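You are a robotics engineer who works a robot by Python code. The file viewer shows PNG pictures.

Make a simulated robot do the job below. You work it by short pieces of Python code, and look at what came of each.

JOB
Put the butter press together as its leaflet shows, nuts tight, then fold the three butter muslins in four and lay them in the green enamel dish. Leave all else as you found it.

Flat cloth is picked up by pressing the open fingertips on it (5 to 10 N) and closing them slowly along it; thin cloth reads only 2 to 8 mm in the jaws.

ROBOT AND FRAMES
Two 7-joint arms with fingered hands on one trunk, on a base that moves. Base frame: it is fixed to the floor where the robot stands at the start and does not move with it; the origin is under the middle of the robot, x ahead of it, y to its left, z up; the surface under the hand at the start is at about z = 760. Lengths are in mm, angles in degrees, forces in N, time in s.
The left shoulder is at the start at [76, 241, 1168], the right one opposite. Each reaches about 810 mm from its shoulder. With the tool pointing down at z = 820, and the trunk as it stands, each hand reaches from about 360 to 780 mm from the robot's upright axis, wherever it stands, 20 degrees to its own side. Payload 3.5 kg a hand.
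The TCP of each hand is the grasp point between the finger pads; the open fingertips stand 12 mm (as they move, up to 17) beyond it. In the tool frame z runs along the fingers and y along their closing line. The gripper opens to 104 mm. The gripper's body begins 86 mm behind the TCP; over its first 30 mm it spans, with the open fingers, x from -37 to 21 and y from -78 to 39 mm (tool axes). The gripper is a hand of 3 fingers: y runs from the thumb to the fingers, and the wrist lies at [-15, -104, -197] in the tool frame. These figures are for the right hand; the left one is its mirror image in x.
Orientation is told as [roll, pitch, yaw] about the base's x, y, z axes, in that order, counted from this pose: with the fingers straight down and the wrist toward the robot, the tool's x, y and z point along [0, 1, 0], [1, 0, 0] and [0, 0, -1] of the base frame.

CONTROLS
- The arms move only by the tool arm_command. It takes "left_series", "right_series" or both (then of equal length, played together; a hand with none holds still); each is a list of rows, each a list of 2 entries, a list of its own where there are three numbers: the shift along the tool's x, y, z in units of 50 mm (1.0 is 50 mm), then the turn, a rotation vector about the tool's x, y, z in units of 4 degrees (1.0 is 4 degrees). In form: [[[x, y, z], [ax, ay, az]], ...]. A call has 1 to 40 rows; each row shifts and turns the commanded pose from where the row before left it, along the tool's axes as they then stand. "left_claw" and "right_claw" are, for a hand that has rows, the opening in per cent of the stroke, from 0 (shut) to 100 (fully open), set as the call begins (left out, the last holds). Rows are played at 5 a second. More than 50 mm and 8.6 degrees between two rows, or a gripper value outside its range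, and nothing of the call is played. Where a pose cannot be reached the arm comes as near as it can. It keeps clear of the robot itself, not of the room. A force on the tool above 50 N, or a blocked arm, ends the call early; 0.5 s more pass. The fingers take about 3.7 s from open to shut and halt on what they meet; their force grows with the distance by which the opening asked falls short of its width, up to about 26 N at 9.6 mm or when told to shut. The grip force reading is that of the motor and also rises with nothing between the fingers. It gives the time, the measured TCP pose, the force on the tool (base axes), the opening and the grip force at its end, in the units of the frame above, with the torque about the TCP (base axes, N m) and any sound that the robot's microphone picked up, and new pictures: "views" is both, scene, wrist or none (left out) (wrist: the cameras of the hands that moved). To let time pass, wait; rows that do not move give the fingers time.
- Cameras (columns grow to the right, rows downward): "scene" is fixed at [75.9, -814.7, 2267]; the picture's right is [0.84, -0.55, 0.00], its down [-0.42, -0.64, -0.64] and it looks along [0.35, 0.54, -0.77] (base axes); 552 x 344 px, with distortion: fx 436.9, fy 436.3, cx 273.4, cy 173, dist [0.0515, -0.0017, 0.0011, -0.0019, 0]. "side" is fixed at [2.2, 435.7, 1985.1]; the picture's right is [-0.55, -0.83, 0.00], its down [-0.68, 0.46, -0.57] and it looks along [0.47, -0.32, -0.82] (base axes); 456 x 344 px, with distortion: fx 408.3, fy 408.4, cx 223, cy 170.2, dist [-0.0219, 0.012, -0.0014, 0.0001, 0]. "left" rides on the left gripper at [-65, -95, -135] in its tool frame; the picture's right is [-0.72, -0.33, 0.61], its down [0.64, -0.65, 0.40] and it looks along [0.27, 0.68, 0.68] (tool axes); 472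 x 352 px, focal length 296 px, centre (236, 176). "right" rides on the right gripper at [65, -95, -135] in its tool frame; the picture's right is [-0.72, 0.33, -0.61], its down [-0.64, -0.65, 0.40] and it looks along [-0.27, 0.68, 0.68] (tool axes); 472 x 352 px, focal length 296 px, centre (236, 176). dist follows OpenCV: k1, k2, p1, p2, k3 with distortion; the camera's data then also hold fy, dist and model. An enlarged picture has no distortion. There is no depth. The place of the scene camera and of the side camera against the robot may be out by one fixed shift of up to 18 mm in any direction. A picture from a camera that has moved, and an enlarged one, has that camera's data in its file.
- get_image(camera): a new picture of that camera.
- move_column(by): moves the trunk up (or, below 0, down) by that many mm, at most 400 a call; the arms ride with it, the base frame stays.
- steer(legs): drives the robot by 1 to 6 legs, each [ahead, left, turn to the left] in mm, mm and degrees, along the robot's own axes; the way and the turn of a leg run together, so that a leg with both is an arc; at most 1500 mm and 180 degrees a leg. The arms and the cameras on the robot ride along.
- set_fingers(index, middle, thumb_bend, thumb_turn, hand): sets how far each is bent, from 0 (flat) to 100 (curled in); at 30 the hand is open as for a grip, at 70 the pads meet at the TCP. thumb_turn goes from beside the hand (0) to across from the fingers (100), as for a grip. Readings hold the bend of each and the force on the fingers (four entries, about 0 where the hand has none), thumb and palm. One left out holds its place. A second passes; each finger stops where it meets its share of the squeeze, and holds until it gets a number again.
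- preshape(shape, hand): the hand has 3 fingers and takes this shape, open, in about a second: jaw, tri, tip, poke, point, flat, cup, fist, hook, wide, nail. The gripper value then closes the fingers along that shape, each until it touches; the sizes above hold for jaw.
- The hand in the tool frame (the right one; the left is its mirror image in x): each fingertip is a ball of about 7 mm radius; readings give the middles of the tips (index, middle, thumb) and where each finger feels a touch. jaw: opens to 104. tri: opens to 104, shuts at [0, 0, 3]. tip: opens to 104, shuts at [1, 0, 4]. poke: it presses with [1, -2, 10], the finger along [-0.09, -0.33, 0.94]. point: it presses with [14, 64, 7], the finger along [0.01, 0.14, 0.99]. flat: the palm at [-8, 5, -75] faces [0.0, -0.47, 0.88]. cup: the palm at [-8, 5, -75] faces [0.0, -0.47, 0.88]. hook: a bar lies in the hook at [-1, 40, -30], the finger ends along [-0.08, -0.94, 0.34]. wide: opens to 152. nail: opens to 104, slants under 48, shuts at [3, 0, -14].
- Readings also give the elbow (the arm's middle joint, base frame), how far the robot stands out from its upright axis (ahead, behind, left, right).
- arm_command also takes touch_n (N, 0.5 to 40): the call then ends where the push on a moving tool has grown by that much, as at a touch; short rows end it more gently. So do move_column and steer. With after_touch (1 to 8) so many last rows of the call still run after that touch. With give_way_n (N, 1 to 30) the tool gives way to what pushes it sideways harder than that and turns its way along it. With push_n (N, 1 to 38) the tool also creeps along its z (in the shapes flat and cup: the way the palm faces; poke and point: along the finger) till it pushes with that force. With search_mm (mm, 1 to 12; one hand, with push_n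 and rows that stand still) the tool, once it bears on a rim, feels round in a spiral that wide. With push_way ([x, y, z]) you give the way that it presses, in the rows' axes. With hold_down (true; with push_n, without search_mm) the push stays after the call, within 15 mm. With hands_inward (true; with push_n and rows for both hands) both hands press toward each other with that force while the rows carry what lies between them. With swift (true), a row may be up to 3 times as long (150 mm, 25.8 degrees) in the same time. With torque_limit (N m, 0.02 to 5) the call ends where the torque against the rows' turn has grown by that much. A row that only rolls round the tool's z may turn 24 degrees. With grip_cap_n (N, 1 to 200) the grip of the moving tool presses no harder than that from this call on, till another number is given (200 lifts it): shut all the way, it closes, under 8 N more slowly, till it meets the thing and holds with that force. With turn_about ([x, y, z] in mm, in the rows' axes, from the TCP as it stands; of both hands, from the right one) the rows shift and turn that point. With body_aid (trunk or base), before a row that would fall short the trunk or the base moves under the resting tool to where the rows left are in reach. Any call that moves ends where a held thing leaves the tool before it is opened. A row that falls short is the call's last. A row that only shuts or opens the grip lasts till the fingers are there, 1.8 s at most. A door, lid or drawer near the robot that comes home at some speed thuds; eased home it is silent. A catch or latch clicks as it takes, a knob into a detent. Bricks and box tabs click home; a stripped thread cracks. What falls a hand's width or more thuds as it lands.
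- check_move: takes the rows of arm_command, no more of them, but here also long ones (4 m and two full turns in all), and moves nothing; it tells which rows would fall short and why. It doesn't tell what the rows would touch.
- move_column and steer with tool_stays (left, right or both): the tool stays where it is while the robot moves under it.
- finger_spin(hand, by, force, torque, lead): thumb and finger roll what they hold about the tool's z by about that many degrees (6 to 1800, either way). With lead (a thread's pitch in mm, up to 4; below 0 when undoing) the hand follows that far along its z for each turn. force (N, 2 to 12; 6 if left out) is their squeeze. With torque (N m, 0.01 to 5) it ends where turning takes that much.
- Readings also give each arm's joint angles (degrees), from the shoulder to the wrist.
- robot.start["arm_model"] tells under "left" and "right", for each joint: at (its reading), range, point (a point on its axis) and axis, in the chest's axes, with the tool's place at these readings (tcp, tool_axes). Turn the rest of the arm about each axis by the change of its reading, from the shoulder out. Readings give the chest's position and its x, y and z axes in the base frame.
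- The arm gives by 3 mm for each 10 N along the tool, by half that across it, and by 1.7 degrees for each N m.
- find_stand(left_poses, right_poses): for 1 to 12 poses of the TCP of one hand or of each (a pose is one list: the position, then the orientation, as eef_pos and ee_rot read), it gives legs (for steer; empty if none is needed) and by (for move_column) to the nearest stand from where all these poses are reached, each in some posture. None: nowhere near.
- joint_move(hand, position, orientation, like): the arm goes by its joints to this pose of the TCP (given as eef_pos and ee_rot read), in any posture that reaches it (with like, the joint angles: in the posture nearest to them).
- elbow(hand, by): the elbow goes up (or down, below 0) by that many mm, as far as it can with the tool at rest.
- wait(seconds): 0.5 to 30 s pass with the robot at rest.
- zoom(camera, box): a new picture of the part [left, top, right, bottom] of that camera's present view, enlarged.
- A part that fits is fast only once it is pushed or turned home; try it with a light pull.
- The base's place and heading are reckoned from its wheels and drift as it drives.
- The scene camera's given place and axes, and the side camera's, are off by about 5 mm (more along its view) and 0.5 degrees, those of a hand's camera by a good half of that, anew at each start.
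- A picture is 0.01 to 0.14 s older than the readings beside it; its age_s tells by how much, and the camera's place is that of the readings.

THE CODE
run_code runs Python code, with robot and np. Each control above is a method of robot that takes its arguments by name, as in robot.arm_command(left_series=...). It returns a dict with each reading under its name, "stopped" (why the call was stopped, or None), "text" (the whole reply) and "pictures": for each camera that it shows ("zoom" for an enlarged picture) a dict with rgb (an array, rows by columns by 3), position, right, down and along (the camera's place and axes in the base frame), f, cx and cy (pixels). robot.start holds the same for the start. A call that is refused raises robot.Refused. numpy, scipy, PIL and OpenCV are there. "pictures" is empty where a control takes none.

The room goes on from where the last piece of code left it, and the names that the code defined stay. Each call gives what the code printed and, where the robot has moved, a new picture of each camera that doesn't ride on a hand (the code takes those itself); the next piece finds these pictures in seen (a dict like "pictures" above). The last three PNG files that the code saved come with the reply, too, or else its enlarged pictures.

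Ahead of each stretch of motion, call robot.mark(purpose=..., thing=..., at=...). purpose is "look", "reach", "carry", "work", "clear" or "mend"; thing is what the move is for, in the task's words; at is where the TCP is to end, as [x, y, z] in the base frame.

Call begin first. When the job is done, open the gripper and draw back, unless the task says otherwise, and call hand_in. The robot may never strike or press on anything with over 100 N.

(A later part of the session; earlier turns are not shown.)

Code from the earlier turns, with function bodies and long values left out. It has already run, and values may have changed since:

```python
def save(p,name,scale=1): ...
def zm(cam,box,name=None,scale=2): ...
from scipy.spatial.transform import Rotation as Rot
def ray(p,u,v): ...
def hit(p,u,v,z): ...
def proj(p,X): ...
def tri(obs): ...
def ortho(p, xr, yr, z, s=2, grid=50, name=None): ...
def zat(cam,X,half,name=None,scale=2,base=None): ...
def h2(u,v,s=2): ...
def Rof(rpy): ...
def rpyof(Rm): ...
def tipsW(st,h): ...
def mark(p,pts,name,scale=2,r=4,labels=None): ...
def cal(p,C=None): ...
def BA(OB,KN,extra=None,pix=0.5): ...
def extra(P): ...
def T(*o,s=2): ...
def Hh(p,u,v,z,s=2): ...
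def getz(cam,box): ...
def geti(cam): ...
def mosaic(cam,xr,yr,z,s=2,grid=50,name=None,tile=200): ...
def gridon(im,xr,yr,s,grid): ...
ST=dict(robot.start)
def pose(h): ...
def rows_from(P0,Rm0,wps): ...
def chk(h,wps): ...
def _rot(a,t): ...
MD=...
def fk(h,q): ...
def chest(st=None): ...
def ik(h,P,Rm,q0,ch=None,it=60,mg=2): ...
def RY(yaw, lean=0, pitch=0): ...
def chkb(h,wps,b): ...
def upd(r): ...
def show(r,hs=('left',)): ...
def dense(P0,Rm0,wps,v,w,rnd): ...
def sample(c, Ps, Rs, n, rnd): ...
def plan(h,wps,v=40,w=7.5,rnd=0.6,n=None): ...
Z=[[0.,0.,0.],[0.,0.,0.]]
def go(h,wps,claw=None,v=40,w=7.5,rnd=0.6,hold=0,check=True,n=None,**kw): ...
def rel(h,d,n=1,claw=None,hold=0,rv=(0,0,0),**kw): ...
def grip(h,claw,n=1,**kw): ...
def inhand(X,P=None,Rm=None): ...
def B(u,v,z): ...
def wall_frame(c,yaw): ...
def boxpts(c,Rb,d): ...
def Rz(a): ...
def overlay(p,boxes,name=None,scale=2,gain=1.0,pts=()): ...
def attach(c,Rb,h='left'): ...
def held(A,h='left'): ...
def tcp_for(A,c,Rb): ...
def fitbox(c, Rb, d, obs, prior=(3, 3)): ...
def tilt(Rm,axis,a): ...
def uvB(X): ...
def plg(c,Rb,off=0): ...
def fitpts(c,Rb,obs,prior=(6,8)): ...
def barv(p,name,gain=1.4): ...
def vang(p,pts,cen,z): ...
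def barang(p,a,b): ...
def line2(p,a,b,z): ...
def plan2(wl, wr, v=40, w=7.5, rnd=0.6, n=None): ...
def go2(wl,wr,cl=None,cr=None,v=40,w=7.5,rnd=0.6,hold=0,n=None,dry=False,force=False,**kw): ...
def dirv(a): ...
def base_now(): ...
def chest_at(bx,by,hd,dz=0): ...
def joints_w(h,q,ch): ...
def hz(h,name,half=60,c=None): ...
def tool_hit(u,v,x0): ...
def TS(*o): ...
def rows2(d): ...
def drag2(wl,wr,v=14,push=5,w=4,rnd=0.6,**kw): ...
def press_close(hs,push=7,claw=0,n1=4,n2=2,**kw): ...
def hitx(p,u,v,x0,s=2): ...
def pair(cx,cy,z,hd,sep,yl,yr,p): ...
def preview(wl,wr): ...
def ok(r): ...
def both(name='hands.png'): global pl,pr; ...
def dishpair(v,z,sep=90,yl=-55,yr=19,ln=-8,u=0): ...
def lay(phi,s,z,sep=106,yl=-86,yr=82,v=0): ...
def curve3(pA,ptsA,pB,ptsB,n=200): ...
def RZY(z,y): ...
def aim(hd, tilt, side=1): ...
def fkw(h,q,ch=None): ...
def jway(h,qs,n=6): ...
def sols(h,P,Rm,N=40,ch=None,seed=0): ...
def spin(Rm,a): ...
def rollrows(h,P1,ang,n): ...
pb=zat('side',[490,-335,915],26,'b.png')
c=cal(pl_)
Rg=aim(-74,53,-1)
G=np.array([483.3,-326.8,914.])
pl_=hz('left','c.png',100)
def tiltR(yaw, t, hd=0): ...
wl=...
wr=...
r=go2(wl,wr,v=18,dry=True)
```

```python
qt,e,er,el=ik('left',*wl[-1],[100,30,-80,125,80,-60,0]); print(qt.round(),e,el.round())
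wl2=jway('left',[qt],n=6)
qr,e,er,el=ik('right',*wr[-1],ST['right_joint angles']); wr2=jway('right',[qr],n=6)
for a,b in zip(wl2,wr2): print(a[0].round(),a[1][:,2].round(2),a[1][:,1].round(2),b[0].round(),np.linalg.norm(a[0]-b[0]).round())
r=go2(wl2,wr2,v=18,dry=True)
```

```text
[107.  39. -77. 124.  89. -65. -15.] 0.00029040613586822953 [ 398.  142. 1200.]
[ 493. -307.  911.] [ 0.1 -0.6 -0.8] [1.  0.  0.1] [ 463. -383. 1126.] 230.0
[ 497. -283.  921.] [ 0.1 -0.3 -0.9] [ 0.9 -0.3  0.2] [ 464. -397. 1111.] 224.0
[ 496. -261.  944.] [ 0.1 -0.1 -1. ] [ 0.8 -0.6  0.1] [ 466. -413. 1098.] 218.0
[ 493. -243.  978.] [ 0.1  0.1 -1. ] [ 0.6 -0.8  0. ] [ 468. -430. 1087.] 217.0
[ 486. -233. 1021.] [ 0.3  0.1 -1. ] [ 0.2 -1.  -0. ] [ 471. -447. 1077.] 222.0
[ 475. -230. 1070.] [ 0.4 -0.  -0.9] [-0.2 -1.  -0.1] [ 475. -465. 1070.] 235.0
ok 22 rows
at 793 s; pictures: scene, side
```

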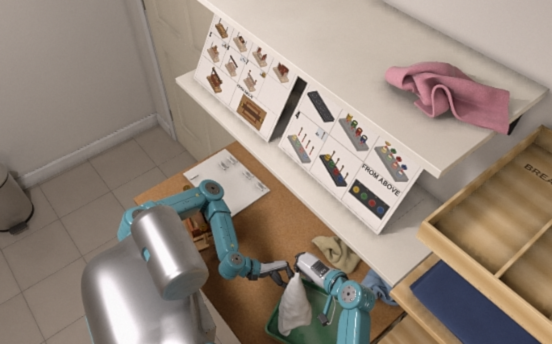

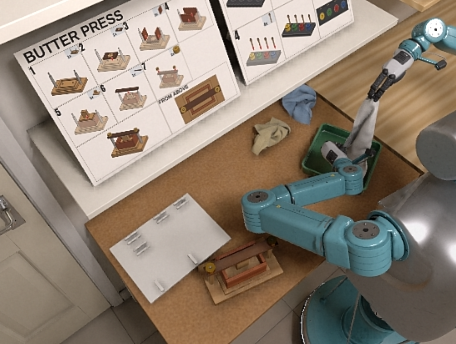

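```python
robot.mark(purpose='mend',thing='grey butter muslin',at=[475,-230,1070])
r=ok(go2(wl2,wr2,v=18,hold=3))
both()
pa=zat('scene',[475,-350,950],60,'a.png'); pa['cam']='scene'
pb=zat('side',[475,-350,950],70,'b.png'); pb['cam']='side'
```

```text
t 797.8 stopped: None
left pos [475.7, -233.2, 1070.5] rot [24.9, 3.7, -98.9] F [0.9, -14.7, -1.3] T [0.0, -0.09, 0.35] gap 0.0 gf 25.6 tips [[-6.9, 5.5, 4.9], [11.0, 2.2, 4.9], [2.5, -0.2, 1.9]] ff [0.0, 0.0, 0.0, 0.0, 0.0, 0.0] q [132.5, 37.9, -105.2, 123.7, 99.6, -43.1, -16.8]
right pos [474.7, -460.3, 1071.6] rot [-23.7, 8.8, 110.6] F [-1.2, 15.1, 1.8] T [0.25, 0.05, -0.02] gap 0.0 gf 25.6 tips [[6.8, 4.4, 5.9], [-10.0, 3.5, 5.0], [-3.2, -1.1, 2.2]] ff [0.1, 0.0, 0.0, 0.0, 0.0, 0.0] q [114.1, 62.2, -85.2, 116.6, 118.9, -70.2, -68.3]
left_mean force: [0.83, -14.6, -1.39] | right_mean force: [-1.36, 15.07, 1.92] | left joints allow a turn about the tool's z of: [180.0, -150.0] | right joints allow a turn about the tool's z of: [70.0, -150.0]
elbows [366.0, 141.0, 1293.0] [255.0, -752.0, 1204.0]
at 801 s; pictures: scene, side, hands.png, a.png, b.png
```

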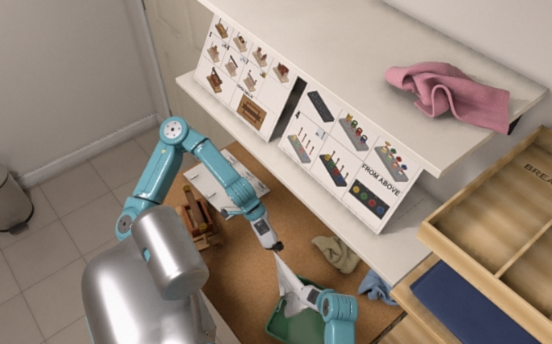

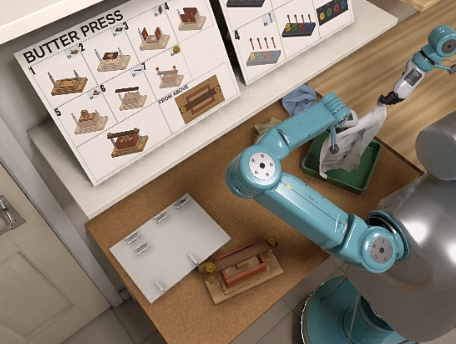

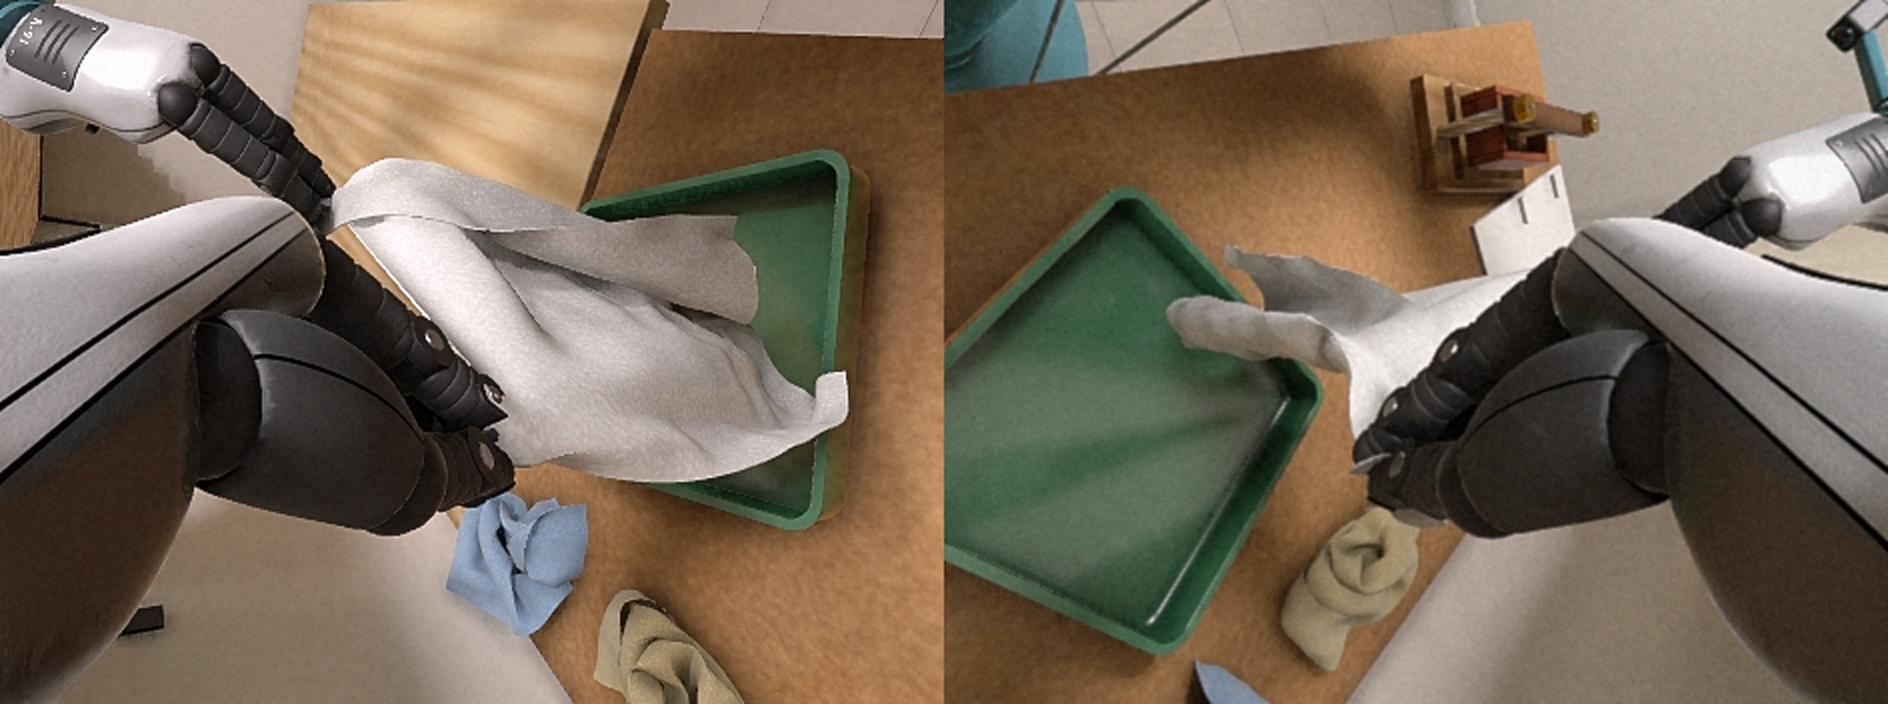

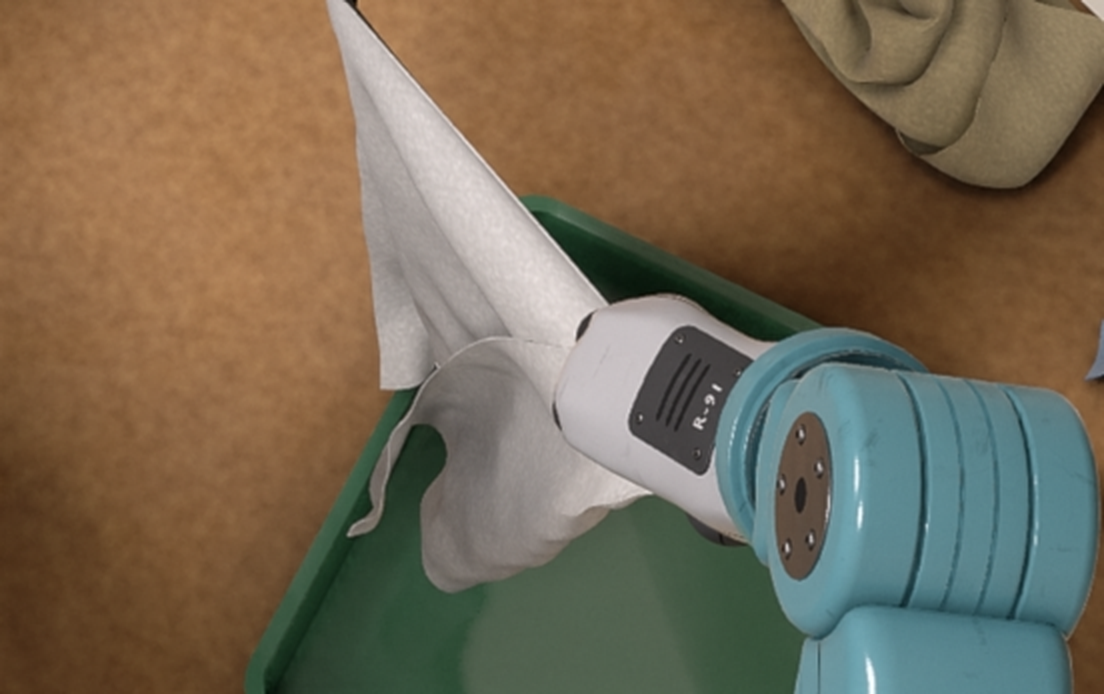

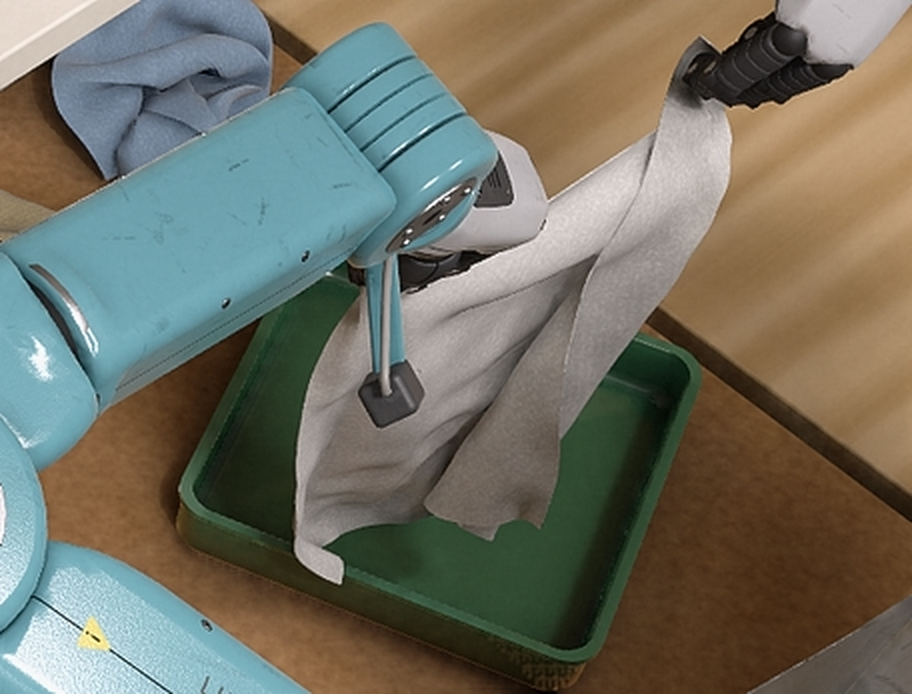

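```python
Pl,Rl=pose('left'); Pr,Rr=pose('right')
qt,e,er,el=ik('left',[485,-255,1070],tiltR(-15,25,0),[110,35,-90,135,60,-85,80]); print(qt.round(),e,el.round())
wl=[(Pl+[2,-18,0],Rl),(np.array([480,-255,1070.]),tiltR(-58,25,0)),(np.array([485,-255,1070.]),tiltR(-15,25,0))]
wr=[(Pr+[2,10,0],Rr),(Pr+[4,14,0],Rr),(Pr+[6,14,0],Rr)]
preview(wl,None)
r=ok(go2(wl,wr,v=14,hold=2))
pb=zat('side',[475,-350,950],70,'b.png'); pb['cam']='side'
```

```text
[ 116.   18.  -92.  136.   46. -102.  100.] 0.0040727385647425255 [ 425.   41. 1244.]
left [ 478. -251. 1070.] [ 132.   34. -105.  122.   99.  -42.  -15.] 0.0 0.0 [[374.0, 124.0, 1297.0], [423.0, -149.0, 1262.0]]
left [ 480. -255. 1070.] [ 134.   31. -107.  135.   55.  -55.   62.] 0.0 0.0 [[375.0, 110.0, 1308.0], [358.0, -158.0, 1231.0]]
left [ 485. -255. 1070.] [ 129.   17. -102.  136.   51.  -93.  109.] 0.0 0.0 [[404.0, 35.0, 1299.0], [314.0, -213.0, 1208.0]]
t 809.2 stopped: None
left pos [484.8, -250.9, 1068.7] rot [7.4, -23.7, -17.0] F [-0.8, 1.2, 0.9] T [-0.02, 0.02, -0.15] gap 0.0 gf 25.7 tips [[-7.5, 3.7, 5.5], [11.2, 0.4, 4.2], [0.6, -0.3, 1.8]] ff [0.0, 0.0, 0.0, 0.0, 0.0, 0.0] q [127.5, 17.8, -101.1, 136.1, 50.4, -93.1, 107.3]
right pos [482.0, -450.8, 1070.5] rot [-23.7, 9.1, 110.4] F [0.2, -0.6, 0.9] T [0.01, 0.04, 0.02] gap 0.0 gf 25.9 tips [[6.9, 3.2, 3.5], [-10.0, 3.5, 5.0], [-3.2, -1.1, 2.2]] ff [0.0, 0.0, 0.1, 0.1, 0.0, 0.0] q [113.6, 59.9, -85.2, 115.6, 117.6, -69.6, -67.0]
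left_mean force: [-0.99, 0.88, 0.59] | right_mean force: [0.27, -0.58, 0.89] | left joints allow a turn about the tool's z of: [260.0, -70.0] | right joints allow a turn about the tool's z of: [70.0, -150.0]
elbows [405.0, 41.0, 1295.0] [265.0, -746.0, 1206.0]
at 810 s; pictures: scene, side, b.png
```

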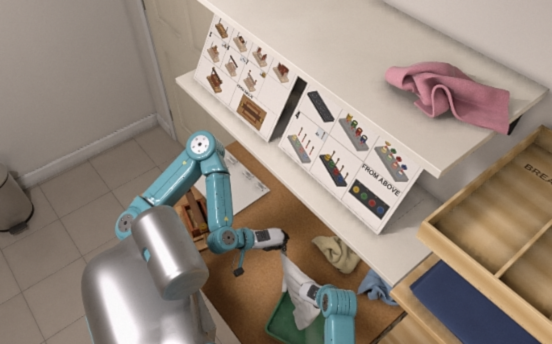

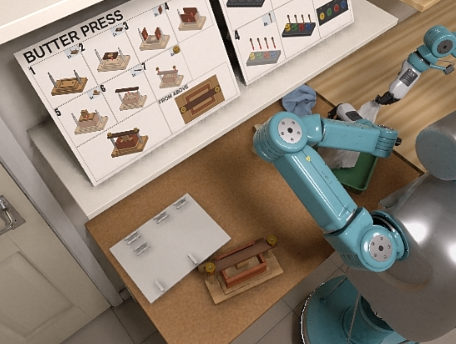

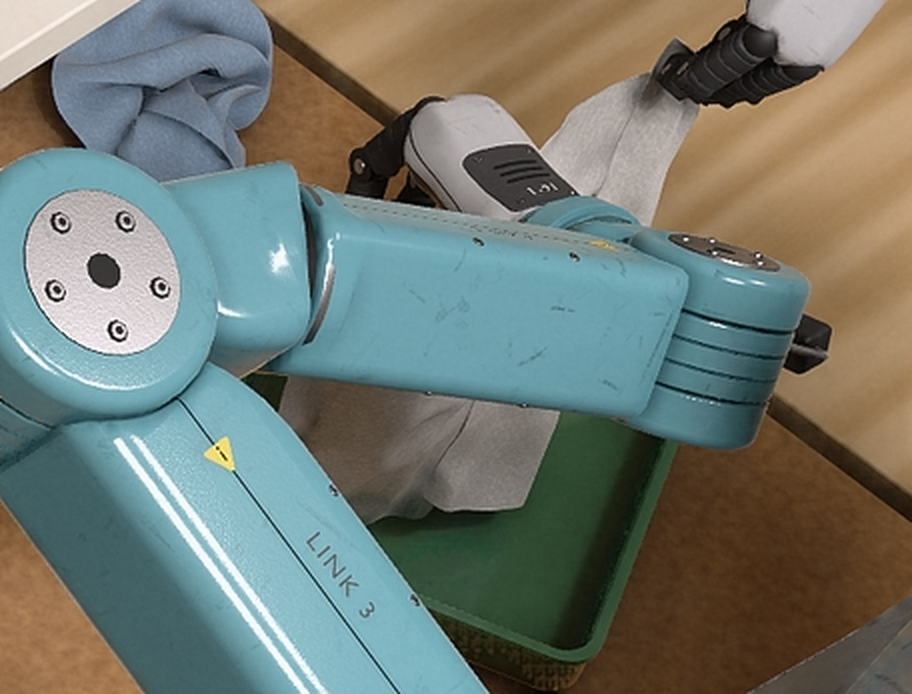

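```python
def arm4(h,q,P):
    q=np.array(q,float); cp,cR=chest(); Pc=cR.T@(np.array(P,float)-cp); rg=MD[h]['rg']
    for k in range(80):
        p,Rr_,pts,axs=fk(h,q); e=Pc-p
        if np.linalg.norm(e)<0.05: break
        J=np.cross(axs[:4],p-pts[:4]).T; dq=np.degrees(J.T@np.linalg.solve(J@J.T+50*np.eye(3),e))
        q[:4]=np.clip(q[:4]+dq,rg[:4,0]+3,rg[:4,1]-3)
    return q,np.linalg.norm(e)
Pr,Rr=pose('right'); q=np.array(ST['right_joint angles'],float)
qe,e,er,el=ik('right',[490,-450,1070],tiltR(0,25,0),[105,60,-80,135,-100,75,-95]); print('end',qe.round(),e,el.round())
keys=[q[4:],[100,-25,-80],[70,-4,-90],[-60,4,-110],[-88,25,-110],qe[4:]]
path=[]
for a,b in zip(keys,keys[1:]):
    n=max(2,int(np.abs(np.array(b)-a).max()/16))
    for t in np.linspace(0,1,n+1)[1:]:
        q[4:]=np.array(a)+(np.array(b)-a)*t; q,e=arm4('right',q,Pr+[8,0,0]); P_,R_=fkw('right',q); path.append((P_,R_,q.copy()))
for P_,R_,q_ in path: print(q_.round(),P_.round(),R_[:,2].round(2),R_[:,1].round(2),'cam',(P_+R_@[65,-95,-135]).round())
```

```text
end [ 119.   56.  -94.  142. -130.   83.  -94.] 19.27996442437394 [ 278. -733. 1224.]
[112.  73. -89. 129. 109. -47. -74.] [ 490. -451. 1070.] [ 0.7  0.1 -0.7] [-0.3  0.9 -0.1] cam [ 380. -577. 1130.]
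[108.  83. -94. 138. 100. -25. -80.] [ 490. -451. 1070.] [ 0.9  0.2 -0.5] [-0.2  1.  -0. ] cam [ 367. -579. 1079.]
[104.  87. -98. 141.  85. -14. -85.] [ 494. -456. 1070.] [ 0.9  0.2 -0.2] [-0.2  1.  -0.1] cam [ 376. -587. 1055.]
[ 100.   88. -102.  141.   70.   -4.  -90.] [ 498. -460. 1069.] [ 1.   0.2 -0. ] [-0.2  0.9 -0.3] cam [ 390. -597. 1036.]
[  99.   88. -103.  141.   54.   -3.  -92.] [ 498. -461. 1068.] [0.9 0.3 0.1] [-0.2  0.8 -0.5] cam [ 404. -609. 1042.]
[  98.   88. -104.  141.   38.   -2.  -95.] [ 495. -456. 1069.] [0.9 0.4 0.3] [-0.1  0.7 -0.7] cam [ 415. -614. 1053.]
[  97.   88. -105.  141.   21.   -1.  -98.] [ 490. -451. 1070.] [0.8 0.5 0.4] [ 0.   0.6 -0.8] cam [ 423. -615. 1070.]
[  96.   88. -106.  139.    5.    0. -100.] [ 490. -451. 1070.] [0.7 0.6 0.4] [ 0.2  0.4 -0.9] cam [ 430. -617. 1090.]
[  96.   88. -106.  137.  -11.    1. -102.] [ 490. -451. 1070.] [0.5 0.8 0.4] [ 0.4  0.2 -0.9] cam [ 432. -613. 1112.]
[  97.   87. -105.  135.  -28.    2. -105.] [ 490. -451. 1070.] [0.4 0.9 0.3] [ 0.6  0.1 -0.8] cam [ 430. -605. 1134.]
[  97.   87. -105.  133.  -44.    3. -108.] [ 490. -451. 1070.] [0.3 0.9 0.2] [ 0.8 -0.1 -0.7] cam [ 421. -592. 1153.]
[  99.   87. -104.  132.  -60.    4. -110.] [ 490. -451. 1070.] [0.2 1.  0. ] [ 0.9 -0.2 -0.4] cam [ 407. -574. 1167.]
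[ 102.   86. -100.  130.  -74.   14. -110.] [ 490. -451. 1070.] [ 0.1  1.  -0.2] [ 1.  -0.1 -0.2] cam [ 403. -554. 1186.]
[ 106.   84.  -96.  131.  -88.   25. -110.] [ 490. -451. 1070.] [ 0.1  0.9 -0.5] [ 1.  -0.1 -0. ] cam [ 392. -525. 1199.]
[ 111.   78.  -91.  134. -102.   44. -105.] [ 490. -451. 1070.] [ 0.1  0.6 -0.8] [ 1.  -0.   0.1] cam [ 384. -479. 1210.]
[ 113.   70.  -88.  140. -116.   64.  -99.] [ 490. -451. 1070.] [ 0.2  0.3 -0.9] [ 1.  -0.   0.2] cam [ 369. -431. 1199.]
[ 112.   61.  -87.  141. -130.   83.  -94.] [ 515. -470. 1077.] [ 0.3  0.1 -0.9] [ 0.9 -0.1  0.3] cam [ 386. -402. 1178.]
at 810 s; pictures: none, as the robot has not moved
```

```python
W=[(np.array([494,-452,1070.]),R_) for P_,R_,q_ in path[:16]]
rows=plan('right',W,20,11.5,0.5); print(len(rows),max(np.linalg.norm(x[1])*4 for x in rows))
t=robot.check_move(right_series=rows)['text']; print(t)
if t.startswith('every row') and len(rows)<=37:
    robot.mark(purpose='mend',thing='grey butter muslin',at=[494,-452,1070])
    r=upd(robot.arm_command(right_series=rows+[Z]*2,swift=True)); show(r,('left','right'))
    both(); pa=zat('scene',[485,-350,950],60,'a.png'); pa['cam']='scene'
    pb=zat('side',[475,-350,950],70,'b.png'); pb['cam']='side'
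```

```text
28 11.477248030923091
every row is in reach
right fingertips at the last pose, as now bent (base frame): [[497.0, -445.0, 1069.0], [499.0, -461.0, 1063.0], [493.0, -454.0, 1067.0]]
t 815.6 stopped: None
left pos [484.6, -251.3, 1068.5] rot [7.4, -23.7, -17.1] F [-1.1, 0.3, 0.8] T [0.06, -0.01, -0.01] gap 0.0 gf 25.7 tips [[-7.5, 3.7, 5.5], [11.2, 0.4, 4.2], [0.6, -0.3, 1.8]] ff [0.0, 0.0, 0.1, 0.1, 0.1, 0.0] q [127.5, 17.8, -101.1, 136.1, 50.4, -93.1, 107.2]
right pos [494.3, -452.9, 1069.9] rot [19.0, -10.8, -1.2] F [0.3, 0.1, -0.1] T [0.01, 0.04, 0.0] gap 0.0 gf 26.3 tips [[6.9, 3.2, 3.5], [-10.0, 5.2, 6.2], [-2.1, 1.7, 2.1]] ff [0.0, 0.0, 0.0, 0.0, 0.1, 0.1] q [144.7, 66.6, -123.3, 138.9, -116.1, 51.7, -93.2]
left_mean force: [-1.16, 0.4, 0.85] | right_mean force: [0.19, -0.19, 0.12] | right joints allow a turn about the tool's z of: [300.0, -30.0]
at 817 s; pictures: scene, side, hands.png, a.png, b.png
```

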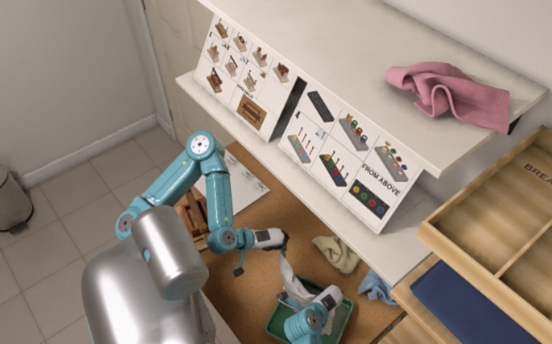

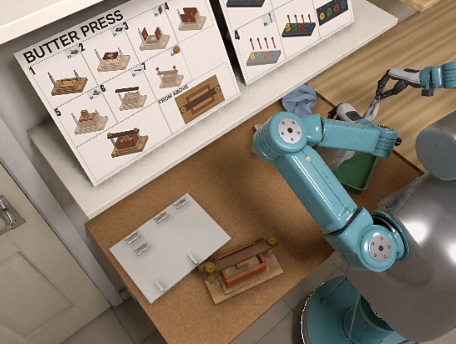

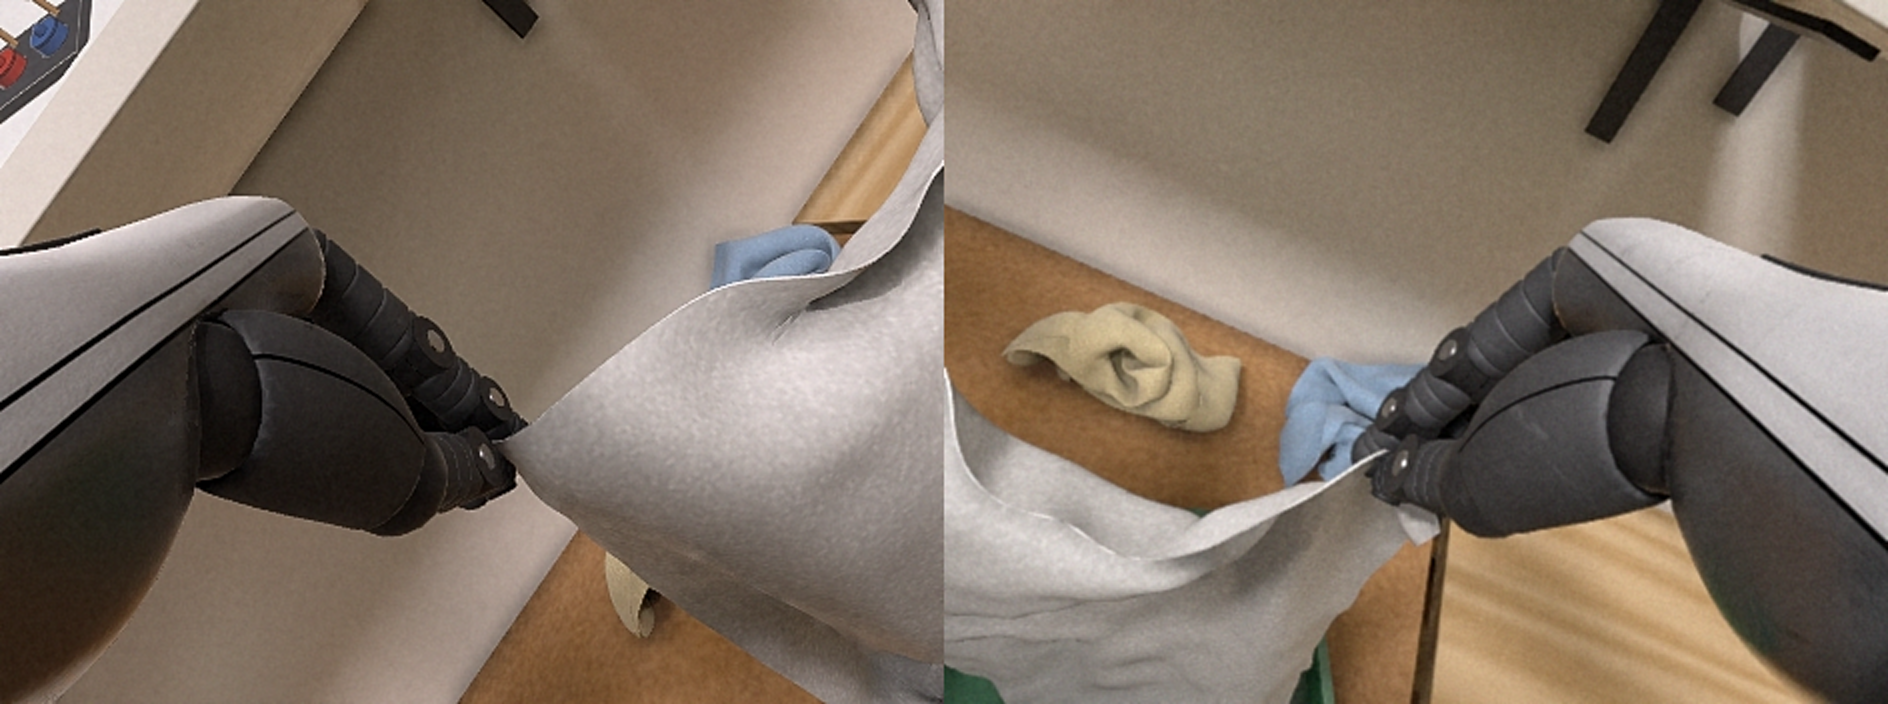

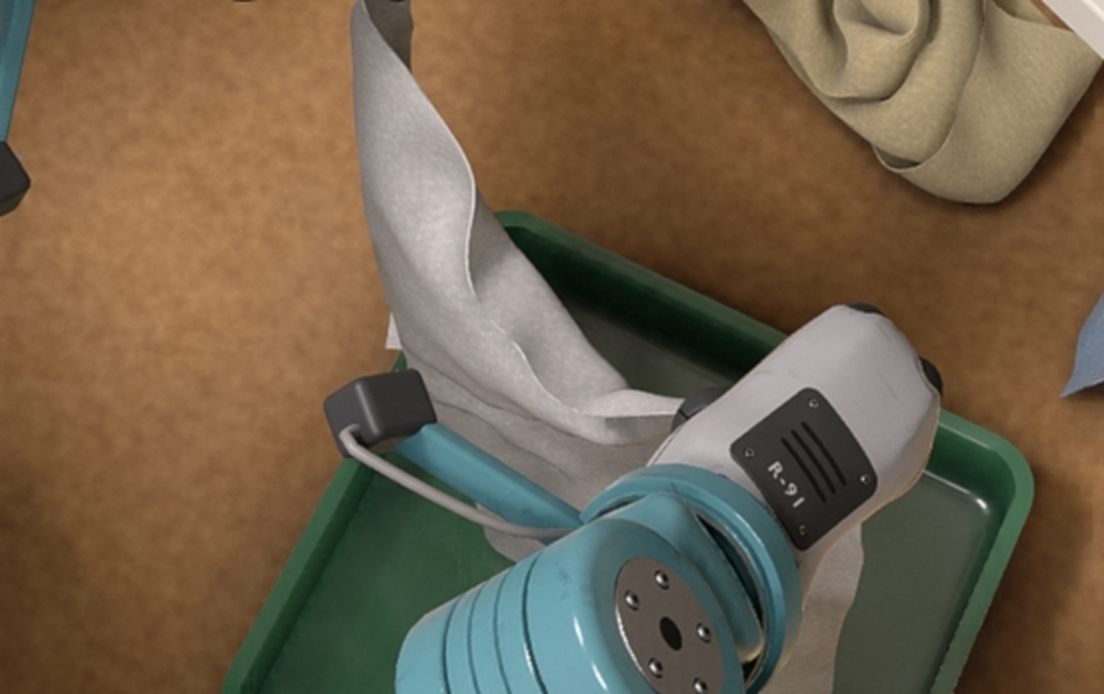

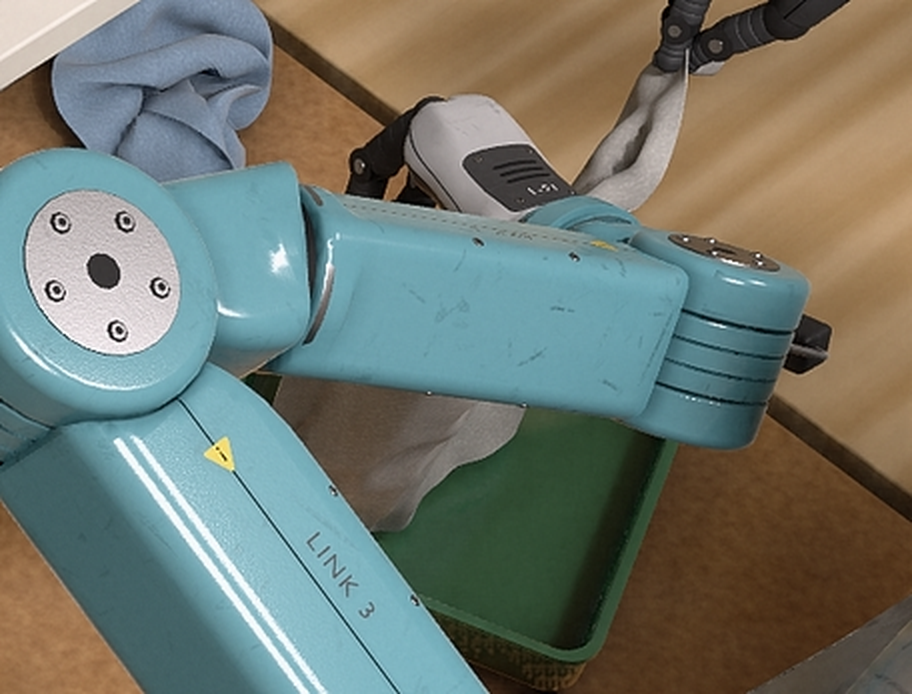

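```python
ch=chest_at(47,-249,28)
LF=[(657,1062,43),(645,1038,41),(590,1014,33),(535,986,25),(490,943,15),(472,905,10),(545,860,5),(595,812,0),(616,778,-8)]
for h,sg in (('left',1),('right',-1)):
    q=ST[h+'_joint angles']
    for x,z,p in LF:
        P_=np.array([x,-80+sg*131,z]); R_=RY(8,-sg*0,p)
        q,e,er,el=ik(h,P_,R_,q,ch); print(h,P_,q.round(),round(e,1),round(er,1),el.round(),(P_+R_@[sg*15,-104,-197]).round())
```

```text
left [ 657   51 1062] [ 110.   17. -109.   91.   10.  -49.  102.] 0.1 0.0 [ 228.  197. 1206.] [ 447.   37. 1135.]
left [ 645   51 1038] [ 109.   18. -110.   93.    9.  -50.  103.] 0.0 0.0 [ 225.  202. 1198.] [ 437.   37. 1118.]
left [ 590   51 1014] [ 112.   24. -112.  105.   18.  -54.  100.] 0.1 0.0 [ 203.  222. 1211.] [ 395.   39. 1123.]
left [535  51 986] [ 114.   28. -114.  115.   25.  -57.   98.] 0.0 0.0 [ 183.  238. 1218.] [ 357.   41. 1121.]
left [490  51 943] [ 114.   30. -118.  119.   33.  -57.   95.] 0.0 0.0 [ 174.  244. 1216.] [ 338.   45. 1106.]
left [472  51 905] [ 111.   30. -120.  119.   34.  -56.   95.] 0.0 0.0 [ 178.  245. 1203.] [ 335.   47. 1081.]
left [545  51 860] [ 106.   17. -121.   93.   46.  -44.   85.] 0.0 0.0 [ 229.  200. 1182.] [ 423.   49. 1047.]
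left [595  51 812] [ 100.    5. -125.   67.   65.  -35.   67.] 0.0 0.0 [ 266.  148. 1147.] [ 490.   51. 1009.]
left [616  51 778] [  90.   -6. -121.   37.   92.  -39.   32.] 0.0 0.0 [ 283.   89. 1097.] [539.  55. 988.]
right [ 657 -211 1062] [ 132.   44. -133.  134. -162.   94.  -60.] 0.0 0.0 [ 500. -497. 1267.] [ 451. -255. 1135.]
right [ 645 -211 1038] [ 130.   43. -134.  135. -162.   96.  -57.] 0.0 0.0 [ 504. -487. 1262.] [ 441. -255. 1118.]
right [ 590 -211 1014] [ 127.   40. -130.  142. -152.  101.  -53.] 0.0 0.0 [ 508. -472. 1259.] [ 399. -253. 1123.]
right [ 535 -211  986] [ 130.   28. -130.  142. -135.   99.  -43.] 13.7 3.3 [ 502. -413. 1286.] [ 361. -251. 1121.]
right [ 490 -211  943] [ 132.   19. -134.  142. -126.   89.  -33.] 15.7 4.1 [ 490. -369. 1300.] [ 342. -247. 1106.]
right [ 472 -211  905] [ 131.   11. -141.  142. -128.   81.  -24.] 12.0 3.0 [ 481. -333. 1300.] [ 339. -245. 1081.]
right [ 545 -211  860] [ 123.   29. -145.  131. -141.   72.  -41.] 0.1 0.0 [ 516. -415. 1249.] [ 427. -243. 1047.]
right [ 595 -211  812] [ 116.   32. -145.  116. -141.   59.  -51.] 0.0 0.0 [ 524. -427. 1216.] [ 494. -240. 1009.]
right [ 616 -211  778] [ 112.   31. -145.  103. -130.   47.  -63.] 0.0 0.0 [ 527. -421. 1198.] [ 543. -236.  988.]
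at 817 s; pictures: none, as the robot has not moved
```

```python
for hd in (12,17):
  ch=chest_at(47,-249,hd); print('heading',hd)
  for h,sg in (('left',1),('right',-1)):
    q=ST[h+'_joint angles'] if h=='left' else [105,55,-90,130,-125,80,-90]
    for x,z,p in LF:
        P_=np.array([x,-80+sg*131,z]); R_=RY(4,0,p)
        q,e,er,el=ik(h,P_,R_,q,ch); print(h,P_,q.round(),round(e,1),round(er,1),el.round())
```

```text
heading 12
left [ 657   51 1062] [ 115.   44. -115.  111.    6.  -54.  104.] 0.1 0.0 [ 255.  241. 1213.]
left [ 645   51 1038] [ 114.   45. -116.  113.    5.  -55.  104.] 0.0 0.0 [ 253.  244. 1205.]
left [ 590   51 1014] [ 117.   50. -119.  123.   14.  -58.  100.] 0.0 0.0 [ 229.  260. 1212.]
left [535  51 986] [ 119.   54. -122.  131.   20.  -60.   97.] 0.0 0.0 [ 207.  272. 1212.]
left [490  51 943] [ 119.   56. -125.  135.   27.  -61.   94.] 0.0 0.0 [ 199.  277. 1208.]
left [472  51 905] [ 116.   56. -127.  134.   27.  -60.   95.] 0.0 0.0 [ 204.  276. 1196.]
left [545  51 860] [ 111.   42. -127.  112.   36.  -48.   91.] 0.0 0.0 [ 264.  238. 1190.]
left [595  51 812] [ 105.   31. -129.   91.   48.  -37.   83.] 0.0 0.0 [ 307.  196. 1171.]
left [616  51 778] [ 103.   21. -134.   73.   76.  -31.   61.] 0.0 0.0 [ 336.  153. 1157.]
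right [ 657 -211 1062] [ 116.   24. -113.  116. -162.   92.  -69.] 0.2 0.0 [ 464. -504. 1229.]
right [ 645 -211 1038] [ 114.   24. -114.  118. -162.   93.  -67.] 0.0 0.0 [ 467. -500. 1219.]
right [ 590 -211 1014] [ 112.   23. -110.  125. -154.   99.  -66.] 0.0 0.0 [ 469. -494. 1214.]
right [ 535 -211  986] [ 109.   21. -107.  131. -147.  105.  -62.] 0.0 0.0 [ 472. -482. 1200.]
right [ 490 -211  943] [ 104.   19. -106.  132. -141.  105.  -59.] 0.0 0.0 [ 475. -473. 1174.]
right [ 472 -211  905] [  99.   18. -108.  131. -141.  103.  -57.] 0.0 0.0 [ 475. -469. 1151.]
right [ 545 -211  860] [  97.   23. -110.  115. -142.   85.  -69.] 0.0 0.0 [ 473. -495. 1139.]
right [ 595 -211  812] [  93.   22. -111.   99. -139.   71.  -78.] 0.0 0.0 [ 471. -490. 1119.]
right [ 616 -211  778] [  91.   19. -111.   84. -129.   62.  -90.] 0.0 0.0 [ 470. -475. 1105.]
heading 17
left [ 657   51 1062] [ 113.   36. -113.  105.    7.  -51.  103.] 0.1 0.0 [ 246.  232. 1211.]
left [ 645   51 1038] [ 112.   37. -114.  107.    6.  -52.  104.] 0.0 0.0 [ 243.  236. 1203.]
left [ 590   51 1014] [ 115.   42. -116.  117.   15.  -55.  100.] 0.0 0.0 [ 220.  252. 1213.]
left [535  51 986] [ 117.   46. -119.  126.   22.  -58.   97.] 0.0 0.0 [ 199.  264. 1216.]
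left [490  51 943] [ 117.   48. -123.  130.   29.  -58.   95.] 0.0 0.0 [ 192.  269. 1213.]
left [472  51 905] [ 114.   47. -125.  129.   29.  -57.   95.] 0.0 0.0 [ 197.  269. 1201.]
left [545  51 860] [ 109.   35. -125.  106.   39.  -46.   89.] 0.0 0.0 [ 253.  229. 1189.]
left [595  51 812] [ 104.   23. -128.   84.   53.  -35.   78.] 0.0 0.0 [ 295.  183. 1167.]
left [616  51 778] [ 100.   13. -132.   64.   84.  -31.   52.] 0.0 0.0 [ 321.  140. 1144.]
right [ 657 -211 1062] [ 117.   31. -115.  121. -162.   95.  -68.] 0.0 0.0 [ 480. -501. 1233.]
right [ 645 -211 1038] [ 115.   30. -116.  123. -162.   97.  -66.] 0.0 0.0 [ 484. -497. 1222.]
right [ 590 -211 1014] [ 113.   29. -112.  130. -154.  103.  -64.] 0.0 0.0 [ 486. -488. 1216.]
right [ 535 -211  986] [ 110.   26. -109.  135. -146.  108.  -59.] 0.0 0.0 [ 490. -472. 1202.]
right [ 490 -211  943] [ 104.   24. -107.  137. -140.  108.  -56.] 0.0 0.0 [ 493. -461. 1175.]
right [ 472 -211  905] [  99.   23. -109.  136. -141.  106.  -54.] 0.0 0.0 [ 493. -457. 1151.]
right [ 545 -211  860] [  98.   29. -112.  120. -143.   87.  -66.] 0.0 0.0 [ 490. -490. 1143.]
right [ 595 -211  812] [  94.   29. -113.  104. -140.   73.  -74.] 0.0 0.0 [ 489. -489. 1124.]
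right [ 616 -211  778] [  92.   27. -112.   91. -130.   63.  -85.] 0.2 0.0 [ 488. -477. 1112.]
at 817 s; pictures: none, as the robot has not moved
```

```python
robot.mark(purpose='carry',thing='grey butter muslin',at=[657,-80,1066])
r=upd(robot.steer(legs=[[0,0,17.5]])); print(base_now(),pose('left')[0],pose('right')[0],r['stopped'])
def LFp(x,z,p,sep=258,yc=-80,dz=0,dx=0,ln=8,yaw=4):
    return (np.array([x+dx,yc+sep/2,z+dz]),RY(yaw-4,ln,p)),(np.array([x-dx,yc-sep/2,z-dz]),RY(yaw+4,-ln,p))
W=[LFp(560,1075,38,sep=235,yc=-150),LFp(657,1068,44,sep=252)]
preview([w[0] for w in W],[w[1] for w in W])
r=go2([w[0] for w in W],[w[1] for w in W],v=20,dry=True)
```

```text
[  45.7 -246.    13.5] [ 467.  -122.  1068.6] [ 535.3 -311.7 1069.7] None
left [ 560.  -32. 1075.] [ 119.   43. -110.  131.   16.  -67.  108.] 0.0 0.0 [[243.0, 242.0, 1230.0], [356.0, -5.0, 1163.0]]
left [ 657.   46. 1068.] [ 112.   45. -111.  108.    3.  -46.  109.] 0.0 0.0 [[241.0, 251.0, 1200.0], [445.0, 71.0, 1135.0]]
right [ 560. -268. 1075.] [ 140.   30. -129.  142. -148.   89.  -46.] 11.1 2.1 [[421.0, -538.0, 1324.0], [372.0, -311.0, 1169.0]]
right [ 657. -206. 1068.] [ 131.   22. -131.  121. -159.   82.  -46.] 0.0 0.0 [[449.0, -489.0, 1295.0], [450.0, -260.0, 1135.0]]
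CHECK: ['right hand would fall short: row 5, 6 (row 5: joint 4 at its end (1 is at the shoulder); short by 5.0 mm and 4.0 degrees; another posture of the arm reaches the last pose; with body_aid the robot looks for a place from which the rows are in reach)']
at 819 s; pictures: scene, side
```

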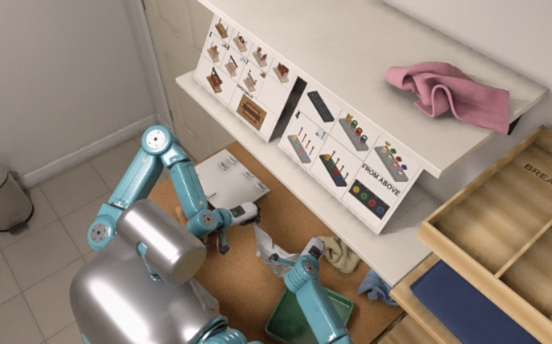

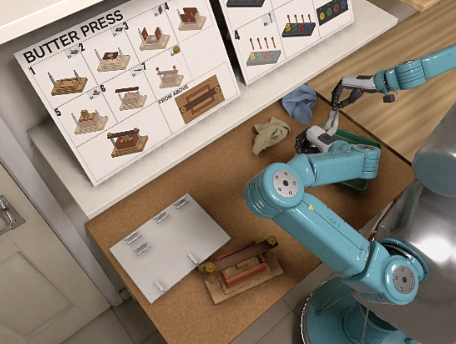

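```python
W=[LFp(590,1072,31,sep=230,yc=-150,dx=-12),LFp(657,1068,44,sep=250)]
r=ok(go2([w[0] for w in W],[w[1] for w in W],v=20,hold=4))
both(); pa=zat('scene',[657,-80,900],60,'a.png'); pa['cam']='scene'
pb=zat('side',[657,-80,880],70,'b.png'); pb['cam']='side'
```

```text
t 824.7 stopped: None
left pos [656.7, 45.7, 1068.0] rot [-11.0, -43.2, 7.7] F [-2.0, 0.0, 0.4] T [0.04, -0.01, -0.03] gap 0.0 gf 26.1 tips [[-8.5, 2.5, 3.9], [10.4, 1.1, 4.4], [1.7, -0.1, 2.6]] ff [0.0, 0.1, 0.0, 0.1, 0.1, 0.0] q [107.9, 45.8, -105.9, 108.4, 4.7, -45.9, 104.7]
right pos [656.9, -204.5, 1067.5] rot [11.3, -43.4, 0.2] F [-0.4, -0.6, 1.3] T [0.0, 0.2, 0.17] gap 0.0 gf 26.3 tips [[6.9, 3.2, 3.5], [-10.0, 5.2, 6.2], [-2.1, 1.7, 2.1]] ff [0.0, 0.0, 0.0, 0.1, 0.0, 0.0] q [124.0, 26.2, -123.1, 120.3, -162.5, 85.3, -53.1]
left_mean force: [-1.83, 0.06, 0.57] | right_mean force: [-0.33, -0.61, 1.44] | left joints allow a turn about the tool's z of: [330.0, -130.0] | right joints allow a turn about the tool's z of: [310.0, -10.0]
elbows [240.0, 253.0, 1188.0] [460.0, -506.0, 1265.0]
at 827 s; pictures: scene, side, hands.png, a.png, b.png
```

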